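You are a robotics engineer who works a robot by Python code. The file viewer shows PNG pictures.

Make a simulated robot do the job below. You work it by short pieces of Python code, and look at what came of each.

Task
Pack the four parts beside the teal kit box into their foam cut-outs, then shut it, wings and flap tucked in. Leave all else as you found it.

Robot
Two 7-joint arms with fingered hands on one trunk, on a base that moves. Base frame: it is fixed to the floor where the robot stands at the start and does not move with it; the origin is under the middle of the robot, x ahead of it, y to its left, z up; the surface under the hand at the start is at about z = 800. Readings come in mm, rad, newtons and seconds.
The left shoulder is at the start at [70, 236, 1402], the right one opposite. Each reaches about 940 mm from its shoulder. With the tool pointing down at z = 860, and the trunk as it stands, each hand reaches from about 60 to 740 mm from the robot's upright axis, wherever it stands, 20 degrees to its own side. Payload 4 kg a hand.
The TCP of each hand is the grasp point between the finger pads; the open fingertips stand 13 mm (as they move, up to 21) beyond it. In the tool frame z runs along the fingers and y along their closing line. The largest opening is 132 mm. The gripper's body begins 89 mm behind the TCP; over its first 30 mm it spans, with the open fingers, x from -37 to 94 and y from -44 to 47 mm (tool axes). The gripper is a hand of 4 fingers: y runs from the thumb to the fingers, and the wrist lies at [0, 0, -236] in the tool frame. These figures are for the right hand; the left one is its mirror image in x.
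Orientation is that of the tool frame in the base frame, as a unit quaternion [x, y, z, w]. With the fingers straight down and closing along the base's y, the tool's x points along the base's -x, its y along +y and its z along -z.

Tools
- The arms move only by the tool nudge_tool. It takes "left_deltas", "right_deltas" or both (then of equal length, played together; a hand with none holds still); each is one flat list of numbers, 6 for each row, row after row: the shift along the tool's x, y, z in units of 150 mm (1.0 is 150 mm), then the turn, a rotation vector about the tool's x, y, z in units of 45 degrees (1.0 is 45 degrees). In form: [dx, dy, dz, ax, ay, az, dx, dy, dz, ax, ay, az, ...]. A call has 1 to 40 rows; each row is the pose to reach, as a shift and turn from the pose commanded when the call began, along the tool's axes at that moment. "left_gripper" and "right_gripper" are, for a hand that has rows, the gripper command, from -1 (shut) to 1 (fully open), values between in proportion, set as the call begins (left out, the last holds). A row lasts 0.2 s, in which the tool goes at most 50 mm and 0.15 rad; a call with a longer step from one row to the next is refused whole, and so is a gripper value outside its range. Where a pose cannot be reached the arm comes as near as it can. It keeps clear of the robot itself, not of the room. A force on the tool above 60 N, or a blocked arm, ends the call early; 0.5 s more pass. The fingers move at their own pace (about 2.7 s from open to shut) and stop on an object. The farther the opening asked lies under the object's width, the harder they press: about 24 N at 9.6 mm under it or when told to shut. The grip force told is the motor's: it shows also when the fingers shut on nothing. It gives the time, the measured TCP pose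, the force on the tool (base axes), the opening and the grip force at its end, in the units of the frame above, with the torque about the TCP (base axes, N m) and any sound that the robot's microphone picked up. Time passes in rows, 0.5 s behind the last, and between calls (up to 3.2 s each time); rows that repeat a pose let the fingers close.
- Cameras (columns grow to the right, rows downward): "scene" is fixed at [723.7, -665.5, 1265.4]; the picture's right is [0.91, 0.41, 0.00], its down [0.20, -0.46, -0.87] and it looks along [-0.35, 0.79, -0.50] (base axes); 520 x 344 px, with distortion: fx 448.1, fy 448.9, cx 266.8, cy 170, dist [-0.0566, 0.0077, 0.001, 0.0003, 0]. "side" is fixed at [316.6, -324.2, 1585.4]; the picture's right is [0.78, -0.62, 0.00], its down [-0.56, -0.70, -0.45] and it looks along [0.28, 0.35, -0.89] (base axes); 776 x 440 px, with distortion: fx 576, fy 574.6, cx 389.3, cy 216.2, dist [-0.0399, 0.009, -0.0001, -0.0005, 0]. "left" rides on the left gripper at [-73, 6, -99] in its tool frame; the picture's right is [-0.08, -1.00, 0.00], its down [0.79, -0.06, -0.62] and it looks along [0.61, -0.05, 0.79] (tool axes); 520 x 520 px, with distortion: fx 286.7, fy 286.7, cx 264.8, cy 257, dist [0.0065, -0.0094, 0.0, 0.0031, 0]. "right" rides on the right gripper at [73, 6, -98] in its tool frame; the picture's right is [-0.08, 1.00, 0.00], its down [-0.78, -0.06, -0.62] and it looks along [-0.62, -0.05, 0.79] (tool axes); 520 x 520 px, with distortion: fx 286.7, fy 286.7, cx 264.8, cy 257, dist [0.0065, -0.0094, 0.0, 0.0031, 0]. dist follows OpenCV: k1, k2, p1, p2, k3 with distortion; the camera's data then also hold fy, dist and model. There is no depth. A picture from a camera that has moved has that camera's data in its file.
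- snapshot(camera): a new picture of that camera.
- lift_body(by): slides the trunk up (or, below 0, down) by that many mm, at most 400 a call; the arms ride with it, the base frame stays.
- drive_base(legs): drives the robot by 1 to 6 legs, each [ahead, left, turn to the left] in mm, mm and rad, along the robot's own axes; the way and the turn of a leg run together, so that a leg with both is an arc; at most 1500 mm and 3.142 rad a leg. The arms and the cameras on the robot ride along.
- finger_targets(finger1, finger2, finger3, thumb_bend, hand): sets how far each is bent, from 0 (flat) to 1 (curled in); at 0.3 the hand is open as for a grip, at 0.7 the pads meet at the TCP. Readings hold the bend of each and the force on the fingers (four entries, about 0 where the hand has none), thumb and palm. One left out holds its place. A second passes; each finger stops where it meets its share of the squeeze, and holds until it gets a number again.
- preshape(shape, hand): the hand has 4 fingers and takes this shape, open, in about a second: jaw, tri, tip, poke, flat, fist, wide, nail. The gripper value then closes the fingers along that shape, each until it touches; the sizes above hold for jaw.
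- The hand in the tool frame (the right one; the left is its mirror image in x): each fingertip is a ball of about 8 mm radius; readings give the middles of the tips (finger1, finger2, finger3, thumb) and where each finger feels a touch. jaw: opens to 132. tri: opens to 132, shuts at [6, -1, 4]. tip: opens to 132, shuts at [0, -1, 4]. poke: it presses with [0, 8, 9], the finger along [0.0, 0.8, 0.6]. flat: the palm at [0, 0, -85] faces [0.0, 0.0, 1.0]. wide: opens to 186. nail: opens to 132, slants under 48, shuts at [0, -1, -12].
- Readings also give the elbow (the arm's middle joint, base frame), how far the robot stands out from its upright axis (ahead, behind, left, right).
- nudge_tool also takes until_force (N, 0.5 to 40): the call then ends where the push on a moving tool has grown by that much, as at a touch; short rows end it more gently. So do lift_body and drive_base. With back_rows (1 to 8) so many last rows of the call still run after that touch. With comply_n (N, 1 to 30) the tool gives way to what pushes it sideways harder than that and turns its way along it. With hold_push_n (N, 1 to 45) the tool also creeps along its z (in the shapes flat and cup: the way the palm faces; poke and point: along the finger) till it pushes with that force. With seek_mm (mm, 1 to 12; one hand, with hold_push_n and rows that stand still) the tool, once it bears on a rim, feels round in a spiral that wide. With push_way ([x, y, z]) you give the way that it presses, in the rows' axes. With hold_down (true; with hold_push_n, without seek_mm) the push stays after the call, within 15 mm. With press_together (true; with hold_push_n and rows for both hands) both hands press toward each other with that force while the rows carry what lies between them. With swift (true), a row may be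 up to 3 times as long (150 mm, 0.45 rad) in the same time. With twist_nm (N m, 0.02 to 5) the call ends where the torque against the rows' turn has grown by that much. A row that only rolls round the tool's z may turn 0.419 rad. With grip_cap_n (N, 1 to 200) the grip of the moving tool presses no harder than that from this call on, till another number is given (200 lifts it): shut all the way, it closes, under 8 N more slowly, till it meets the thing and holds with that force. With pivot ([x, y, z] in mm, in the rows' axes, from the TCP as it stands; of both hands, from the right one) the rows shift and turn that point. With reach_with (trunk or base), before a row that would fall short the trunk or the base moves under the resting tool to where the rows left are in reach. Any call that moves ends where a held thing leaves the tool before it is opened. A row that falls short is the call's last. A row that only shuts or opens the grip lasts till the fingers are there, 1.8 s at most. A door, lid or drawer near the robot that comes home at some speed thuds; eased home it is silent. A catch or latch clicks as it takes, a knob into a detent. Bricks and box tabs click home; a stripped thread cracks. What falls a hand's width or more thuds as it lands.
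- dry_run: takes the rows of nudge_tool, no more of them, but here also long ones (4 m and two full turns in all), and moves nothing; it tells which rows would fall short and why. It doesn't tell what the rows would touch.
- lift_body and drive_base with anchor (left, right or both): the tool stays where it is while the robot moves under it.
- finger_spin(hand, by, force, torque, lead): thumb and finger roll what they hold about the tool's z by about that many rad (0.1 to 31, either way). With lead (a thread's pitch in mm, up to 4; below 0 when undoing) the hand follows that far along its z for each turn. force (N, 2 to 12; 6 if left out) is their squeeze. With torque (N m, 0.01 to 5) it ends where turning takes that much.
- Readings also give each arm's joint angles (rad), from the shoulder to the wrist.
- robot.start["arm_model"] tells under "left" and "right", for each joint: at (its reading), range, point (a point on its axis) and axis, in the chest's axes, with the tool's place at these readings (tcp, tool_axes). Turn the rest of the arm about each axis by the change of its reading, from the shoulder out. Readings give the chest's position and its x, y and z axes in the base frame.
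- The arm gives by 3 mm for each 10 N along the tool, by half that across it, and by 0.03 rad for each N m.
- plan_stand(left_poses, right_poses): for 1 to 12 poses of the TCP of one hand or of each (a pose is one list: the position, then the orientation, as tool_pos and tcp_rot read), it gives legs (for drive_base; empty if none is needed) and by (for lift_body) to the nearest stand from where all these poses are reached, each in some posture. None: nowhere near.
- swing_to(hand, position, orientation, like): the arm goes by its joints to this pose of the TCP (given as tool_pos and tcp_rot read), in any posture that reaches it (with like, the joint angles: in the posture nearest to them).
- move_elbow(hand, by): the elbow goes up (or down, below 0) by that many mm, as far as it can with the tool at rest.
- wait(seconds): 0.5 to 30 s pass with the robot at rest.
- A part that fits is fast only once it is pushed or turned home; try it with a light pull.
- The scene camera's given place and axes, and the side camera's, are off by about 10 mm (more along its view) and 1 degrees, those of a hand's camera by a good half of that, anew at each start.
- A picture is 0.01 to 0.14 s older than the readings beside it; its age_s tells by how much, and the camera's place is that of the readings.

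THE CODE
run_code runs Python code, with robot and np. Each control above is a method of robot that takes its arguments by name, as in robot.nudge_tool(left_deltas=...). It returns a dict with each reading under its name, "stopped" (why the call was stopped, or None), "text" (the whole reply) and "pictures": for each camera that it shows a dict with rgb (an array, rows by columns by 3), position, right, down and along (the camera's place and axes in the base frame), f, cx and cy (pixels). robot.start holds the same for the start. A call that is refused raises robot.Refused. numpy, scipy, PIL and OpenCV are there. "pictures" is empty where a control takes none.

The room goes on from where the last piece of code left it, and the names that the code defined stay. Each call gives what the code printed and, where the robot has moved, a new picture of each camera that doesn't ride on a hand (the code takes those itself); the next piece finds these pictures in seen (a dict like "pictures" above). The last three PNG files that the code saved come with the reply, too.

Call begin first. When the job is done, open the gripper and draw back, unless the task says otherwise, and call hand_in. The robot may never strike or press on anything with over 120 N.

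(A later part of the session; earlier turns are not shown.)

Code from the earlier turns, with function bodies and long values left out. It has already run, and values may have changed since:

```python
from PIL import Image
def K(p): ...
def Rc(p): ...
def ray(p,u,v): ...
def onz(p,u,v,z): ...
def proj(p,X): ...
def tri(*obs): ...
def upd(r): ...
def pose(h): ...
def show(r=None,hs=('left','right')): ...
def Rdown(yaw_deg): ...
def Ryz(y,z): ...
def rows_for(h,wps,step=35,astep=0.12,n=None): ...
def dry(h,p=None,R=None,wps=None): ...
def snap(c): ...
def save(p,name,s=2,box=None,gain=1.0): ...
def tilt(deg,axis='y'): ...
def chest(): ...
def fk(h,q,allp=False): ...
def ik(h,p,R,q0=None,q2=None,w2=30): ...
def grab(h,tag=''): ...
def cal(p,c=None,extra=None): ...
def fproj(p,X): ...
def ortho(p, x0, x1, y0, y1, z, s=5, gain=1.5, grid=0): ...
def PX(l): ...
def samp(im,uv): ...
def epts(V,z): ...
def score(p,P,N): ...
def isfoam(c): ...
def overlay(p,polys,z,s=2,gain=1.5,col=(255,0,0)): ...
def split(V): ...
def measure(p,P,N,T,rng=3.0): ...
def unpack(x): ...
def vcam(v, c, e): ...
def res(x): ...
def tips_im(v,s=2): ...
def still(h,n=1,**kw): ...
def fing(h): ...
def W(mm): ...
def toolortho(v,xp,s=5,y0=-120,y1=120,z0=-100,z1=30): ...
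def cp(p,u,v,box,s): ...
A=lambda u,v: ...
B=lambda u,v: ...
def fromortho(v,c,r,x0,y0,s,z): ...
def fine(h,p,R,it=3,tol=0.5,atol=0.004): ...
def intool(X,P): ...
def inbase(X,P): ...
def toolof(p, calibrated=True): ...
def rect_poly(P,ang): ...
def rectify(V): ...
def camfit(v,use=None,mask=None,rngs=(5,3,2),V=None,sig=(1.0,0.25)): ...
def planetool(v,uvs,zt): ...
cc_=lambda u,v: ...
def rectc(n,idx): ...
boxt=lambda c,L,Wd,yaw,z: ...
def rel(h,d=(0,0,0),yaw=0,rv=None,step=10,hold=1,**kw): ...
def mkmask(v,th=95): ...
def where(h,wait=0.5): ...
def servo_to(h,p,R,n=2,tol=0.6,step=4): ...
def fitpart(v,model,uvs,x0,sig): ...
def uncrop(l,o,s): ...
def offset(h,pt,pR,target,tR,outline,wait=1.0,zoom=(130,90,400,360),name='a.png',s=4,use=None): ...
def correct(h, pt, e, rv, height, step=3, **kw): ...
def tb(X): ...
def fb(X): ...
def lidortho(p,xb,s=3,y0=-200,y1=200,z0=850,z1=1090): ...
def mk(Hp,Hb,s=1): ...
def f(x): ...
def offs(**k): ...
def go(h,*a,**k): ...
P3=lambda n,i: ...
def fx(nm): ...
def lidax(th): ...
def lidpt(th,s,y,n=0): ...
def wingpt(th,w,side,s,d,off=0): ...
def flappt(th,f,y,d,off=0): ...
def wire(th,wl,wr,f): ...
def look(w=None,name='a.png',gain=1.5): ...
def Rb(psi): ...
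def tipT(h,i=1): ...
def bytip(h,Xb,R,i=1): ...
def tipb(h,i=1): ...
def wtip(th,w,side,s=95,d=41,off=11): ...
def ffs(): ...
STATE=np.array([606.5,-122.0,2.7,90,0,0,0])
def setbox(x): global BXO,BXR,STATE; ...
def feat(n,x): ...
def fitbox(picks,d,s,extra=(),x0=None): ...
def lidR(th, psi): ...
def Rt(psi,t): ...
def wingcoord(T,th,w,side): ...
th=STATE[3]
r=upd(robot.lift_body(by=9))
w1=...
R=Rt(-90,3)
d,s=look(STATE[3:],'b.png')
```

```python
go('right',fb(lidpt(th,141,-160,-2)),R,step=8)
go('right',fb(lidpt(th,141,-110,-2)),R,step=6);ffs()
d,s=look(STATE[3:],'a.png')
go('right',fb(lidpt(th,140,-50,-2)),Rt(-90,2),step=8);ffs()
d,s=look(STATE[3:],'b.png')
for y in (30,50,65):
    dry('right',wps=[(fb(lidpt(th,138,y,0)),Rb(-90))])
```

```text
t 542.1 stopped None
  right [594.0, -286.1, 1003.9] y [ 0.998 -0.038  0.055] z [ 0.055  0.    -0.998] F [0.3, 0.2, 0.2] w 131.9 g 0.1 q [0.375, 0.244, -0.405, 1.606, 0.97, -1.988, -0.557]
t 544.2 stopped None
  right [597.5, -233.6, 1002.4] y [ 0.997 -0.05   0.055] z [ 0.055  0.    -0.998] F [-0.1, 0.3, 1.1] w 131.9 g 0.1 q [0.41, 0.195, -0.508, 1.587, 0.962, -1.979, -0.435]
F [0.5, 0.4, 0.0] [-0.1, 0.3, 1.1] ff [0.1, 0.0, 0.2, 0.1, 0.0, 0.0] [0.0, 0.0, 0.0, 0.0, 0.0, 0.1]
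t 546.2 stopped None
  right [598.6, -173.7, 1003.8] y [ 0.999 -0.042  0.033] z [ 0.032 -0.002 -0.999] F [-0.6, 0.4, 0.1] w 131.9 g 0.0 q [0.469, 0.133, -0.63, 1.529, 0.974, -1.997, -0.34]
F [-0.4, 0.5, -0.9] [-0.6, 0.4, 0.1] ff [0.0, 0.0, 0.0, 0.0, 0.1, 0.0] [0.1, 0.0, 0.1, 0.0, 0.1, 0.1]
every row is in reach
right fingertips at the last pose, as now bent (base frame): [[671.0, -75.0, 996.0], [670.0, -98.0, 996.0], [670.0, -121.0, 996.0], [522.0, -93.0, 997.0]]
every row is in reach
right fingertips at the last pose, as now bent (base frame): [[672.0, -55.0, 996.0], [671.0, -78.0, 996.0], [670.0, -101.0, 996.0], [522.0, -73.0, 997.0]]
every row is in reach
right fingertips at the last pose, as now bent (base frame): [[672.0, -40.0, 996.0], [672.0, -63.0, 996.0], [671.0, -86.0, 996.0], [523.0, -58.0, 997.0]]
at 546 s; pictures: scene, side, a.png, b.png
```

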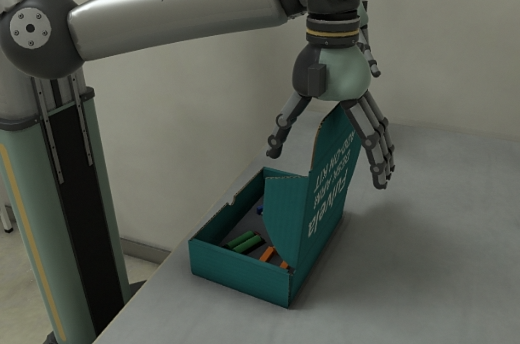

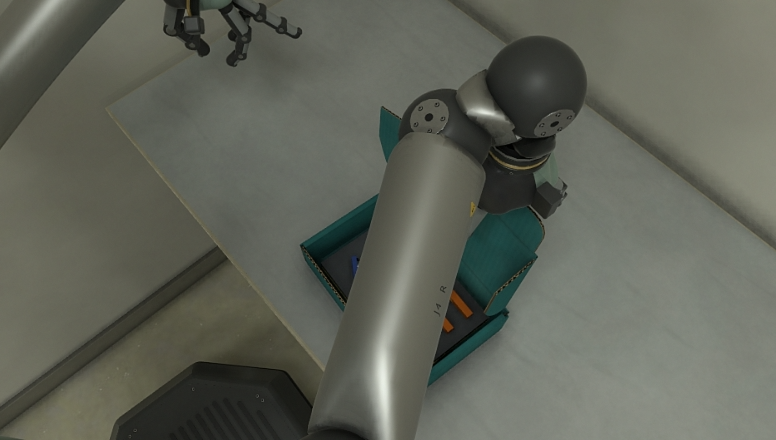

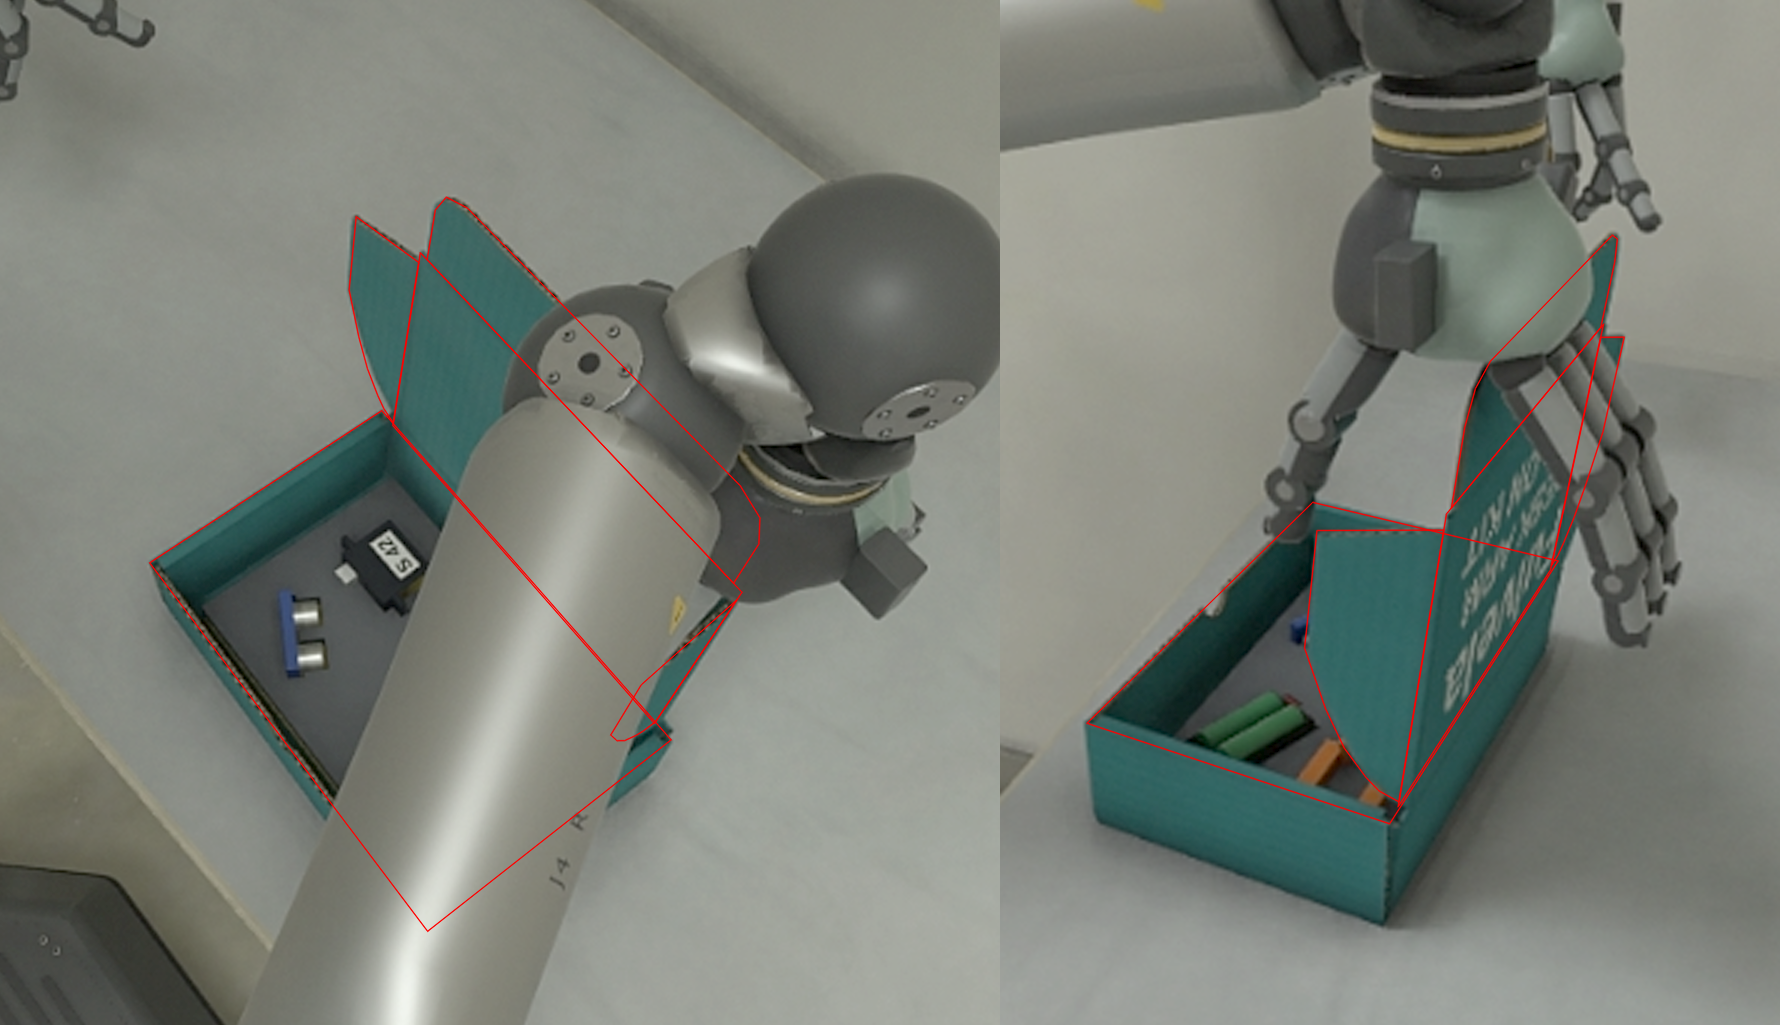

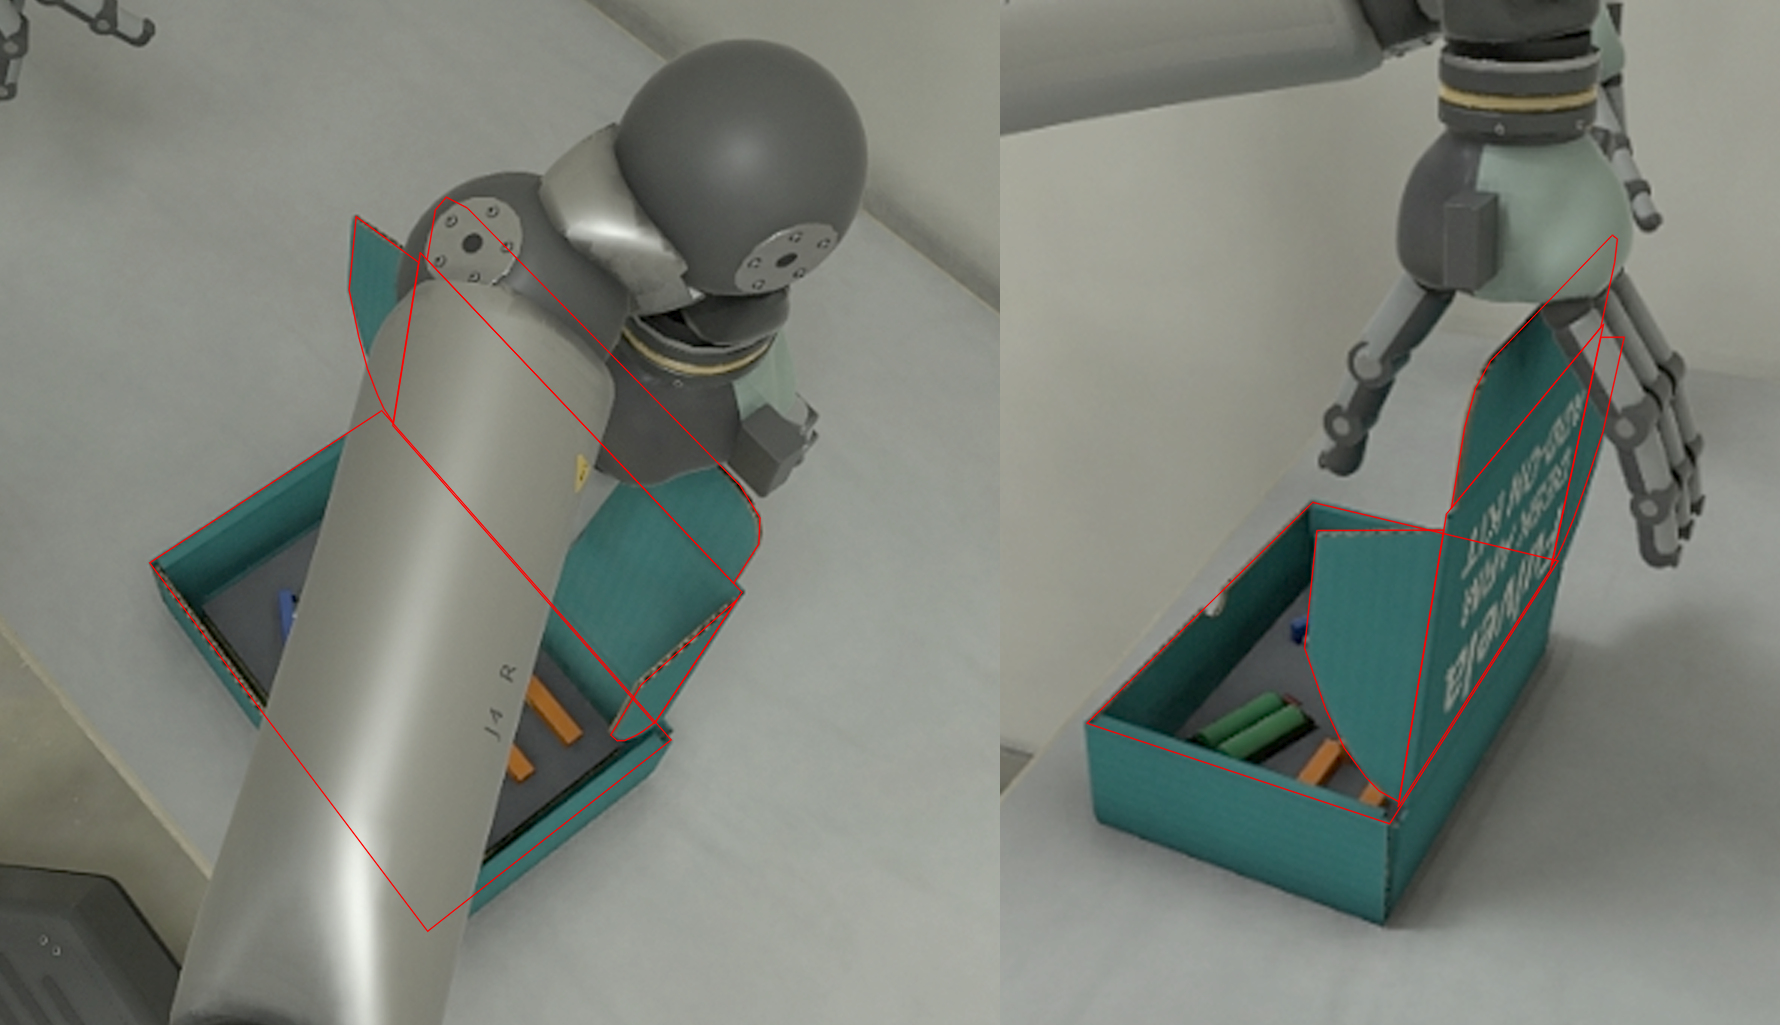

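```python
still('right',1,grip=W(60))
go('right',fb(lidpt(th,138,45,0)),Rb(-90),step=12);ffs()
still('right',2,grip=W(12));ffs()
still('right',4,grip=-1,grip_cap_n=200);still('right',3);fing('right');ffs()
for i in range(2):
    rel('right',[0,0,-1.5],hold=4);ffs()
q,Q,v=where('right')
d,s=look(STATE[3:]);Image.fromarray(overlay(cal(v),wire(*STATE[3:]),0,1.6)).save('b.png')
```

```text
t 550.5 stopped None
  right [595.5, -78.6, 1001.5] y [ 0.999 -0.037  0.004] z [ 0.004 -0.001 -1.   ] F [-0.8, -0.4, -0.4] w 60.5 g 0.1 q [0.536, -0.037, -0.721, 1.374, 0.946, -1.962, -0.206]
F [-0.3, -0.1, -0.3] [-0.8, -0.4, -0.4] ff [0.0, 0.1, 0.0, 0.0, 0.0, 0.1] [0.1, 0.0, 0.0, 0.0, 0.0, 0.0]
F [0.6, -0.7, -0.2] [0.4, 0.7, 0.4] ff [0.0, 0.1, 0.1, 0.1, 0.0, 0.0] [0.0, 0.0, 0.0, 0.1, 0.0, 0.0]
right jaw w 0.1 bend [0.7, 0.7, 0.7, 0.7] tips [[22.7, 6.9, 4.3], [0.4, 6.3, 5.0], [-22.9, 5.7, 4.9], [-0.5, -8.5, 3.3]] ff [7.3, 8.2, 8.1, 0.1, 23.4, 0.0] g 24.1
F [0.1, 0.6, -0.5] [-0.4, 0.1, 0.2] ff [0.1, 0.0, 0.1, 0.1, 0.0, 0.0] [7.3, 8.2, 8.1, 0.1, 23.4, 0.0]
F [0.2, 0.3, 0.0] [0.7, 0.4, 1.9] ff [0.1, 0.0, 0.0, 0.0, 0.0, 0.1] [7.7, 8.3, 8.3, 0.0, 23.8, 0.0]
F [0.1, -0.7, -0.1] [0.2, -0.8, 4.4] ff [0.0, 0.0, 0.0, 0.0, 0.0, 0.0] [7.8, 8.5, 8.4, 0.0, 24.0, 0.0]
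at 557 s; pictures: scene, side, a.png, b.png
```

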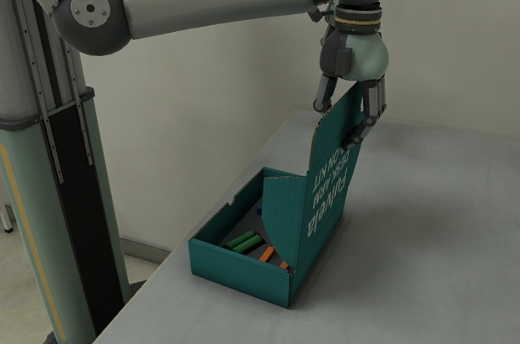

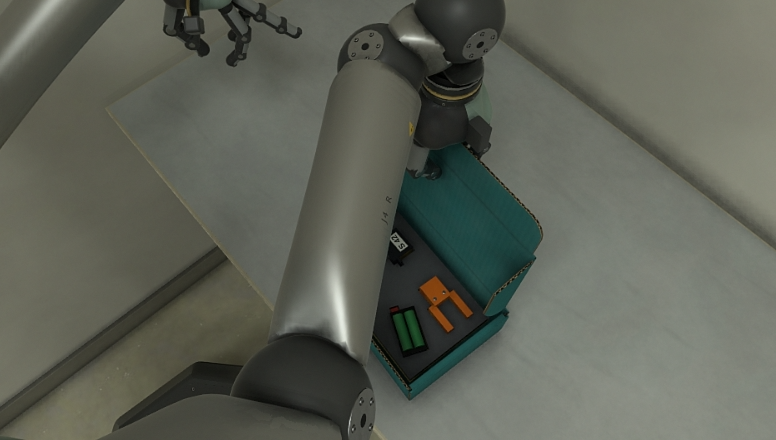

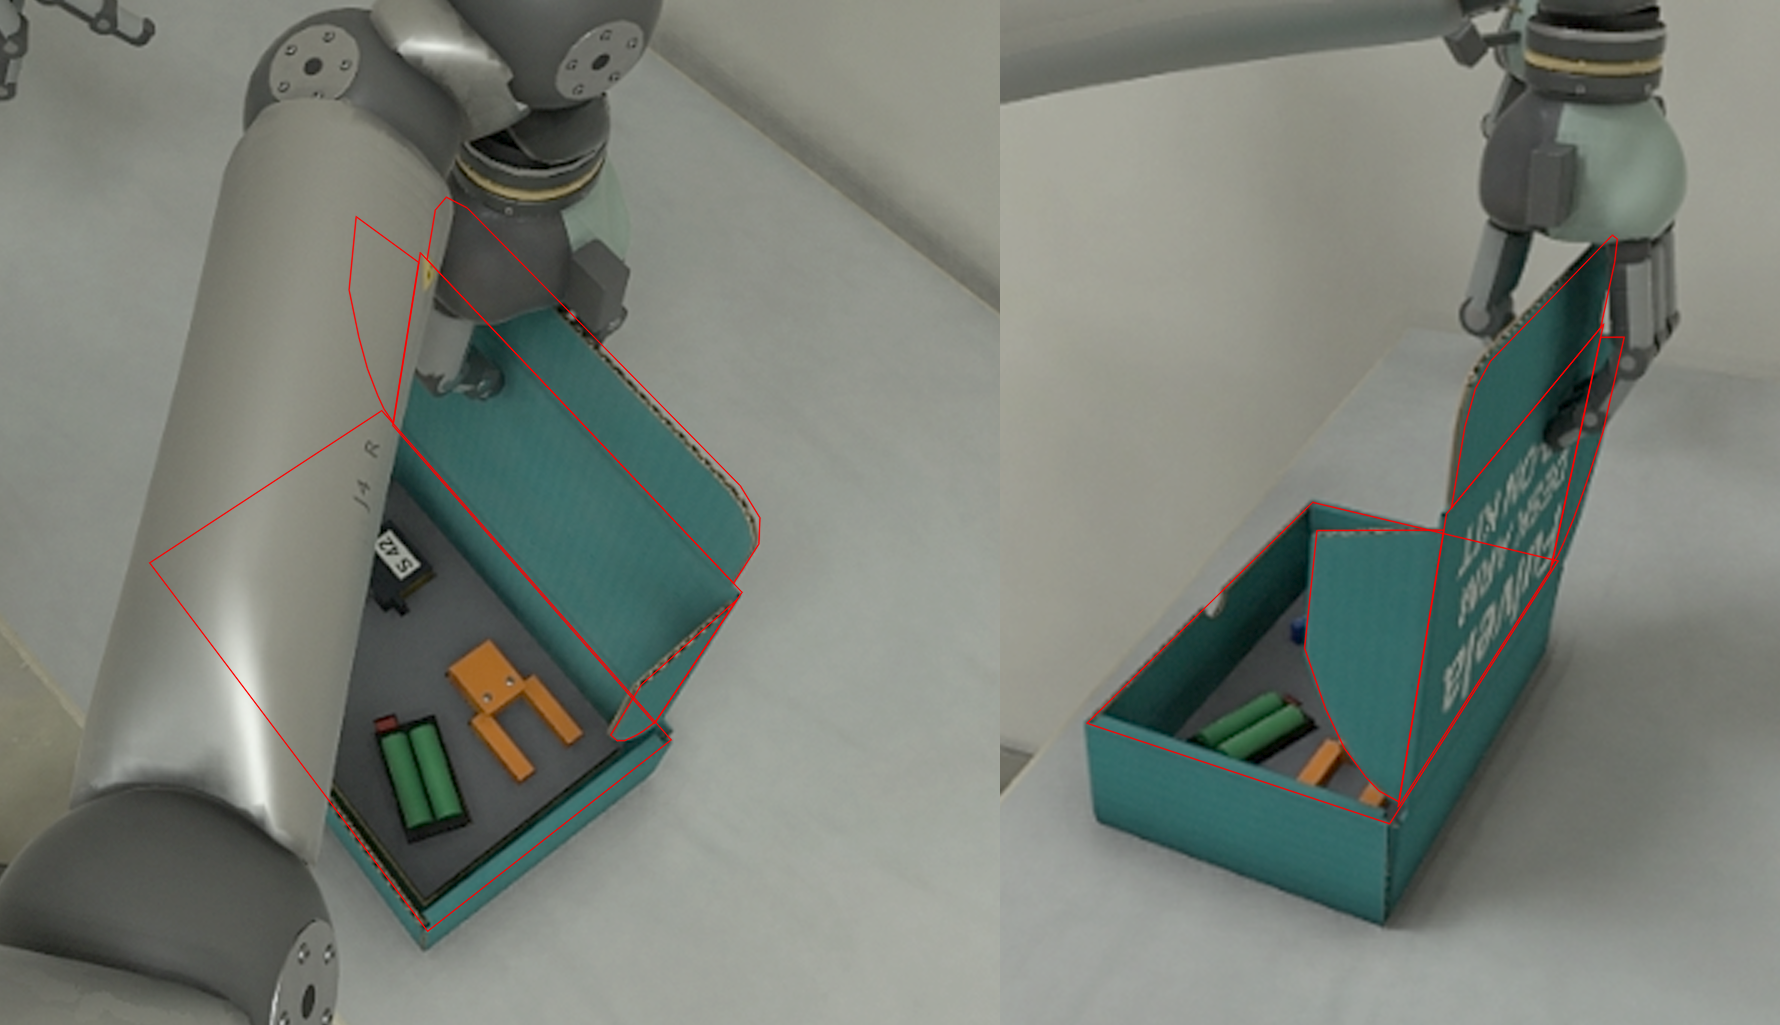

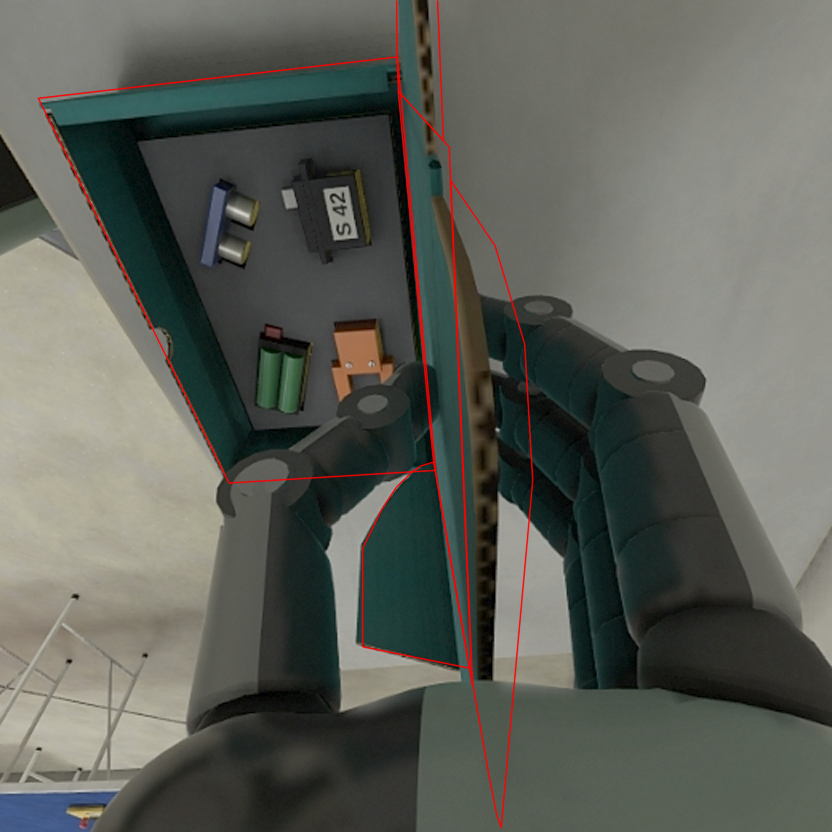

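```python
rel('right',[0,0,-2.5],hold=4);ffs()
STATE[3]=th=94.8
fing('left');print(tipb('left'))
w_=[bytip('left',[20,300,985],Rt(190,4)),bytip('left',[32,215,982],Rt(180,3)),bytip('left',wtip(th,0,1,118,42,22),Rt(180,3))]
dry('left',wps=w_+[bytip('left',wtip(th,w,1,114,40,11),Rt(180+max(0,w-60)*35/75,min(11,3+w/8))) for w in (20,40,60,80,100,120,135)])
go('left',wps=w_[:2]);go('left',*w_[2],step=10);ffs()
q,Q,v=where('right')
d,s=look(STATE[3:]);Image.fromarray(overlay(cal(v),wire(*STATE[3:]),0,1.6)).save('b.png')
q,Q,v=where('left');Image.fromarray(overlay(cal(v),wire(*STATE[3:]),0,1.6)).save('c.png')
```

```text
F [-0.5, 0.6, 0.0] [1.5, -2.0, 8.0] ff [0.0, 0.0, 0.0, 0.0, 0.0, 0.0] [7.8, 8.7, 8.5, 0.0, 24.7, 0.0]
left fingers w 31.3 bend [0.66, 0.0, 0.66, 0.6] tips [[-23.0, 14.5, 6.3], [0.5, 104.0, -14.0], [23.0, 15.4, 6.8], [0.0, -26.5, 3.2]] ff [0.0, 0.0, 0.0, 0.0, 0.0, 0.0] g 0.0
[ -13.521  324.451 1010.527]
every row is in reach
left fingertips at the last pose, as now bent (base frame): [[498.0, 32.0, 949.0], [561.0, -31.0, 982.0], [537.0, 56.0, 956.0], [495.0, 78.0, 951.0]]
t 560.9 stopped None
  left [627.9, 192.4, 970.1] y [-0.044 -0.999 -0.005] z [ 0.054  0.003 -0.999] F [0.1, -0.4, 0.2] w 31.3 g 0.1 q [0.358, -0.042, 0.106, 1.471, -0.36, -1.78, -1.354]
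t 562.6 stopped None
  left [629.4, 132.7, 964.9] y [-0.036 -0.999  0.003] z [ 0.05  -0.005 -0.999] F [1.0, -0.2, -0.2] w 31.3 g 0.1 q [0.365, -0.075, -0.01, 1.44, -0.326, -1.765, -1.253]
F [1.0, -0.2, -0.2] [1.0, -1.2, 8.1] ff [0.1, 0.0, 0.0, 0.1, 0.0, 0.0] [8.3, 8.5, 8.9, 0.0, 25.3, 0.1]
at 564 s; pictures: scene, side, a.png, b.png, c.png
```

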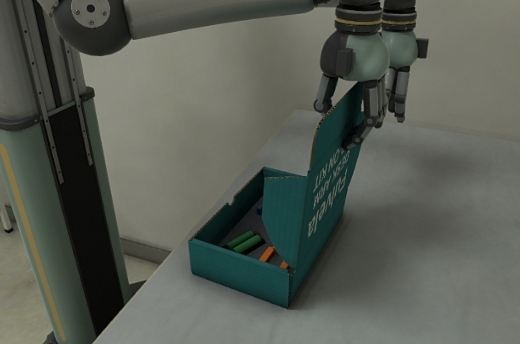

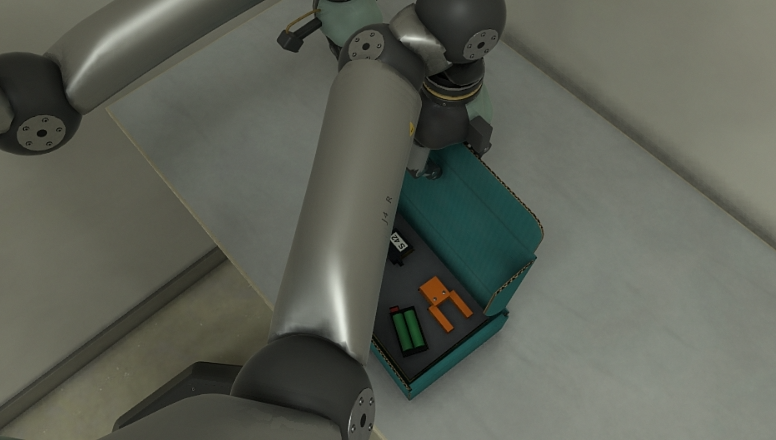

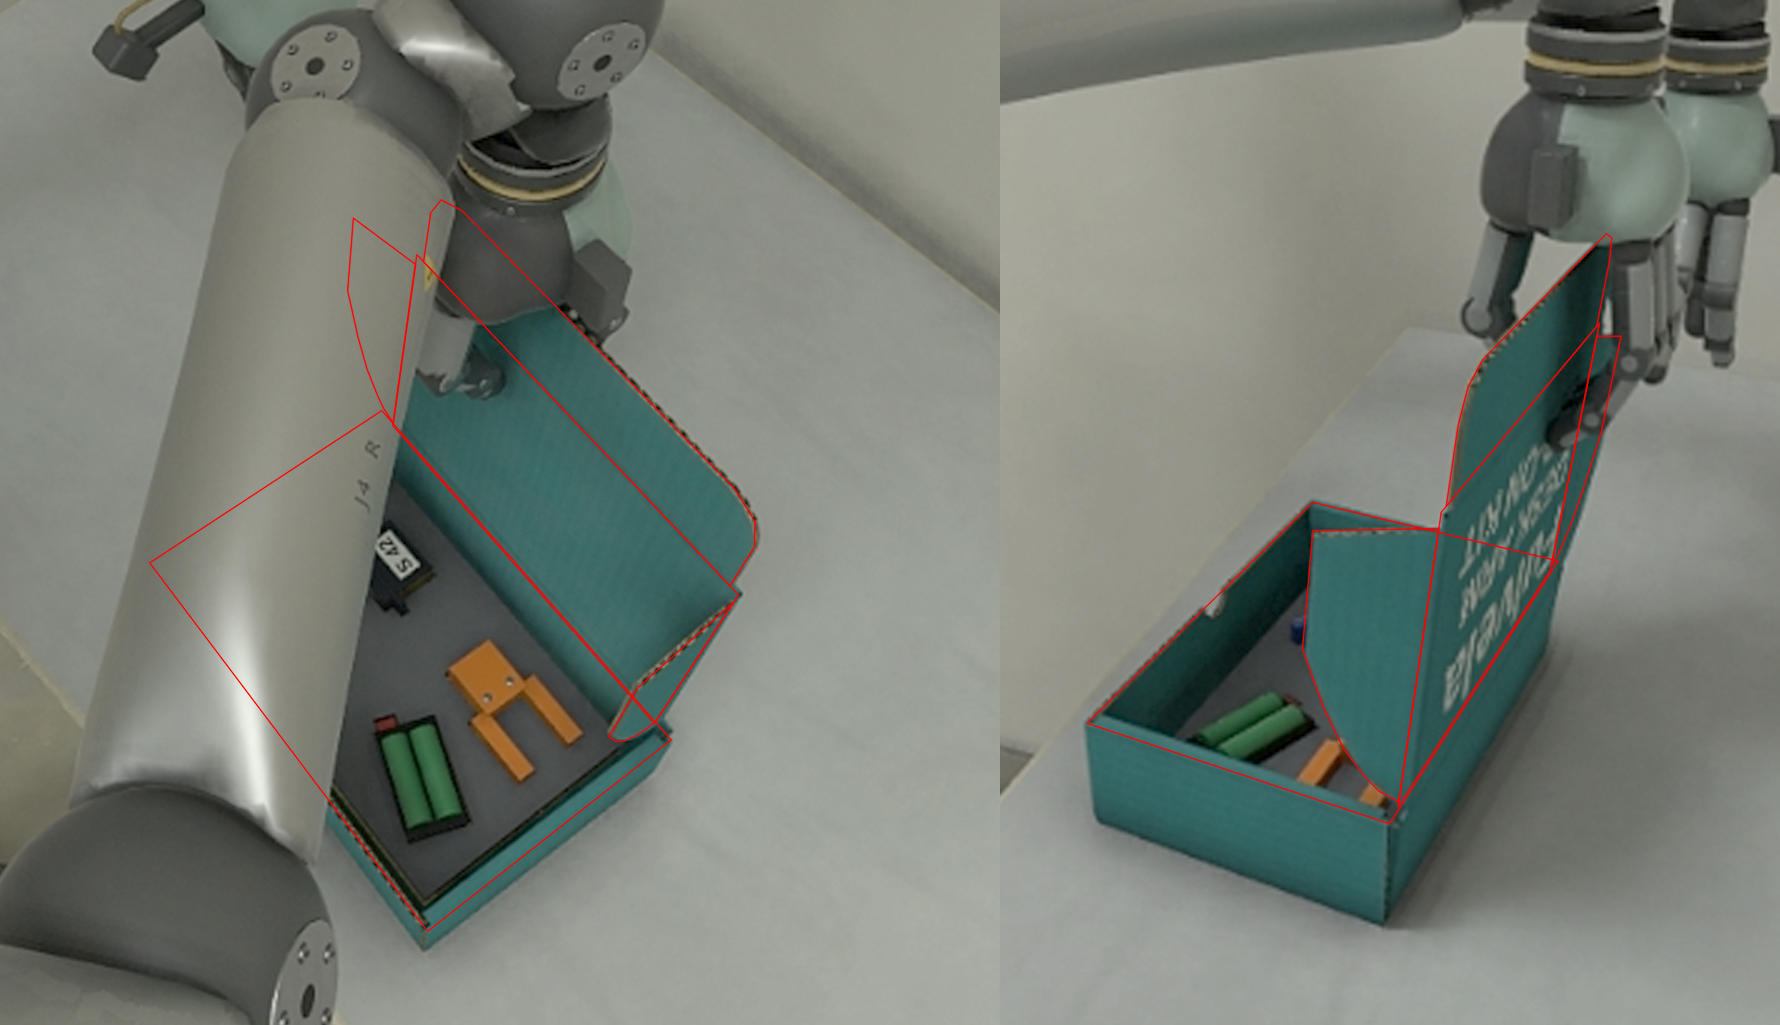

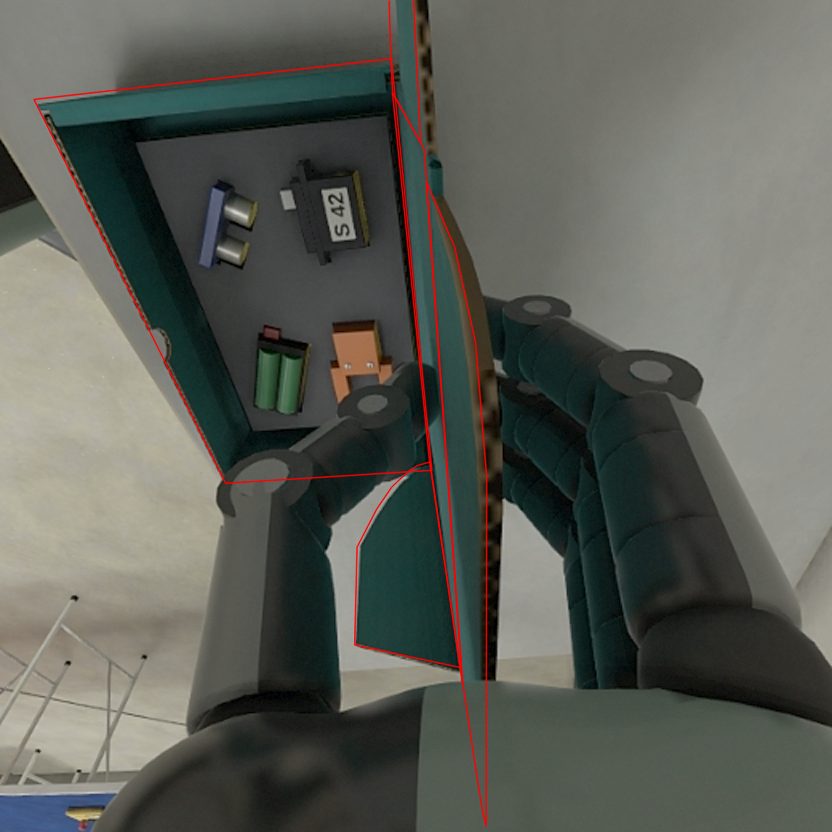

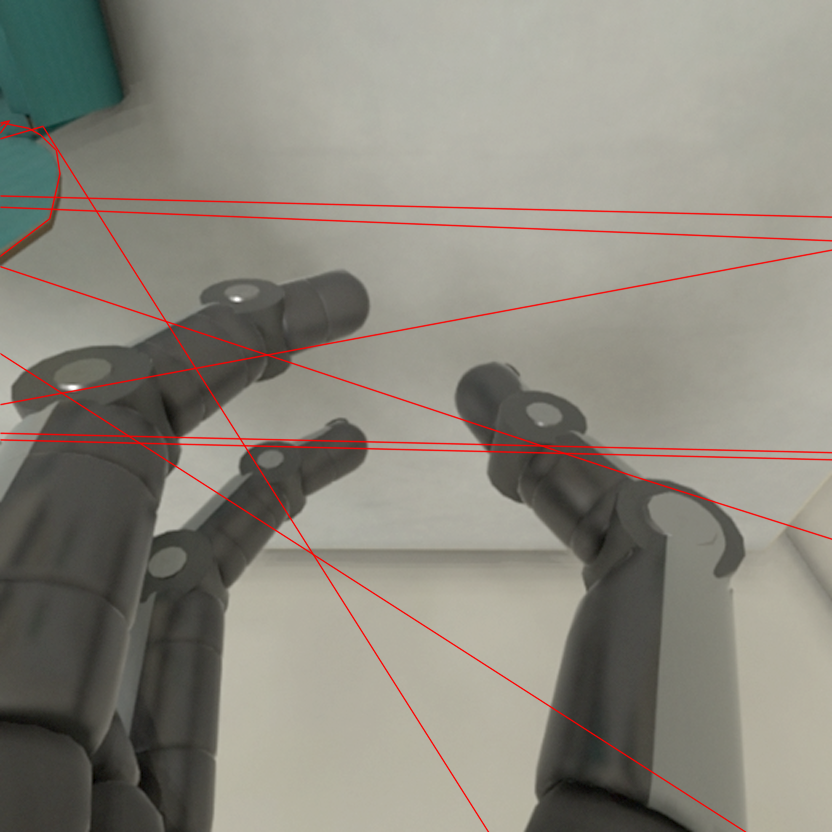

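```python
th=95.2
def Lw(w,s=115,dd=41,off=11): return bytip('left',wtip(th,w,1,s,dd,off),Rt(180+max(0,w-50)*35/85,min(10,3+max(w,0)/9)))
for ws in ((0,6,12),(20,28),(36,44,52,60)):
    go('left',wps=[Lw(w) for w in ws],hold=4,step=3,quiet=True);ffs()
def both(w,n1='a.png',n2='b.png',h='right'):
    q,Q,v=where(h);d,s=look(w,n1);Image.fromarray(overlay(cal(v),wire(*w),0,1.6)).save(n2);return d,s,cal(v)
d,s,v=both([th,60,89,0]);print(wingcoord(tipb('left'),th,60,1))
```

```text
F [1.6, -1.2, -1.1] [-0.9, -1.6, 8.8] ff [0.0, 1.6, 0.0, 0.0, 0.0, 0.0] [8.2, 8.3, 8.8, 0.0, 26.4, 0.0]
F [4.6, -0.9, -0.5] [-3.0, -1.1, 10.5] ff [0.0, 3.6, 0.0, 0.0, 0.1, 0.1] [8.1, 8.1, 8.7, 0.1, 27.9, 0.1]
F [1.3, 2.1, 0.1] [-0.4, -1.4, 9.5] ff [0.0, 2.7, 0.0, 0.1, 0.1, 0.0] [8.4, 8.2, 8.9, 0.1, 26.8, 0.0]
[113.1  42.9  13.4]
at 572 s; pictures: scene, side, a.png, b.png
```

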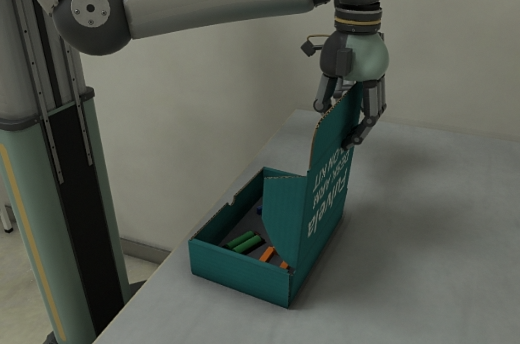

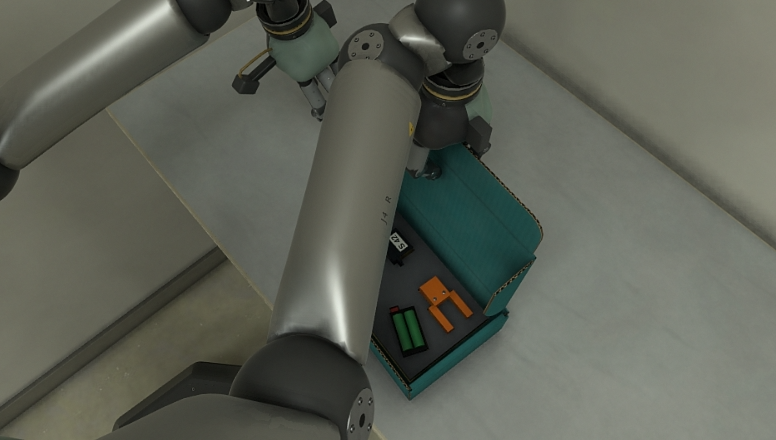

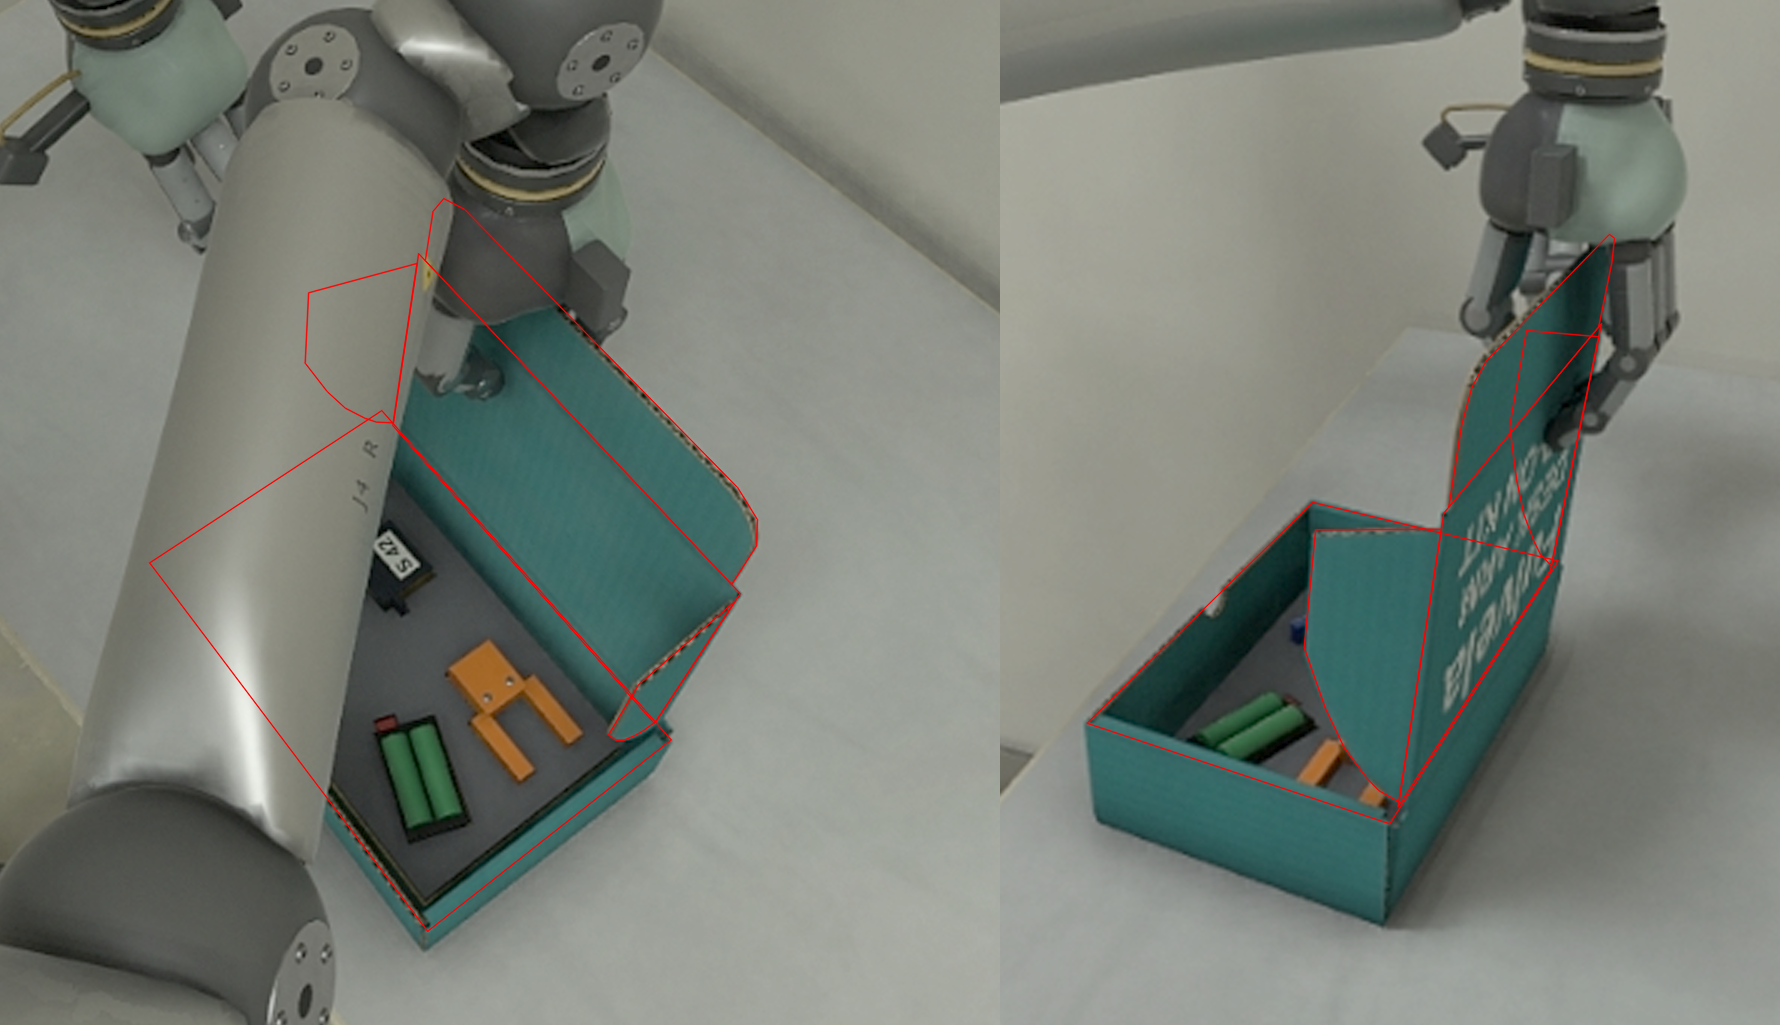

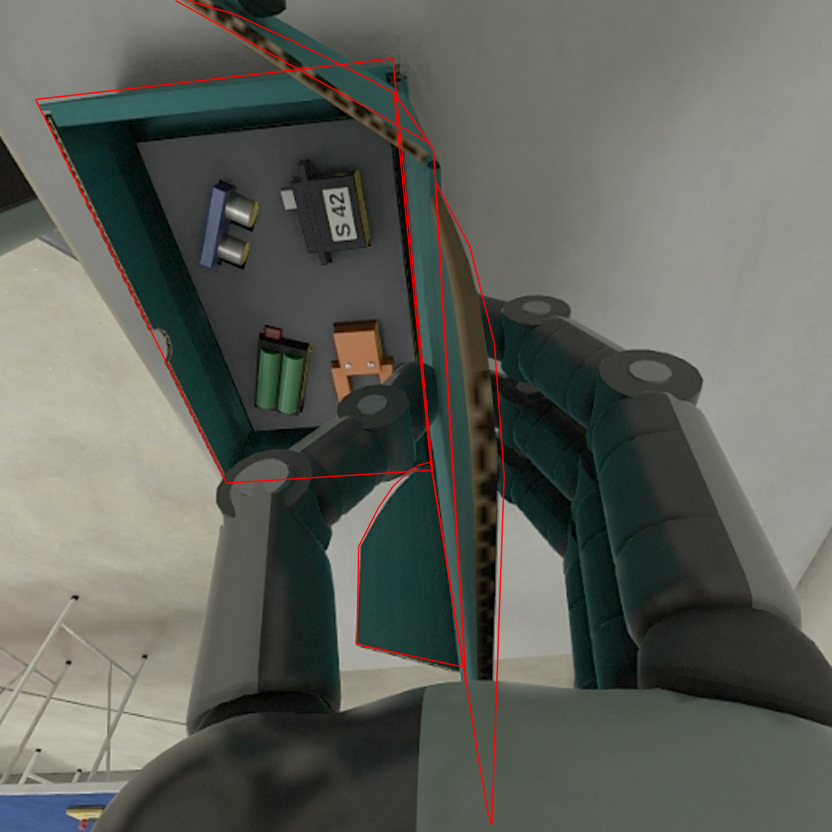

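```python
for ws in ((70,80,90,100),(110,120),(126,131)):
    go('left',wps=[Lw(w,114,40) for w in ws],hold=4,step=3,quiet=True);ffs()
q,Q,v=where('right');Image.fromarray(overlay(cal(v),wire(th,131,89,0),0,1.6)).save('c.png');print(wingcoord(tipb('left'),th,131,1))
go('left',wps=[Lw(w,114,40) for w in (120,110,100,90,80,70)],hold=3,step=5,quiet=True);ffs()
d,s,v=both([th,90,89,0])
```

```text
F [0.5, 2.7, -0.3] [1.1, -1.0, 8.5] ff [0.0, 2.1, 0.0, 0.0, 0.1, 0.0] [8.0, 8.6, 8.6, 0.0, 25.2, 0.0]
F [0.5, 1.1, -0.7] [1.2, -1.3, 8.9] ff [0.0, 2.1, 0.0, 0.1, 0.1, 0.0] [8.2, 8.8, 8.8, 0.0, 25.1, 0.0]
F [-0.2, 1.6, 0.2] [1.8, -0.8, 8.1] ff [0.0, 2.7, 0.0, 0.0, 0.1, 0.1] [8.3, 9.1, 8.9, 0.0, 25.0, 0.1]
[114.4  40.2  10.8]
F [-0.3, -0.8, -0.3] [0.3, -0.5, 8.9] ff [0.1, 0.0, 0.1, 0.0, 0.0, 0.0] [8.1, 9.0, 8.7, 0.1, 25.3, 0.0]
at 587 s; pictures: scene, side, c.png, a.png, b.png
```

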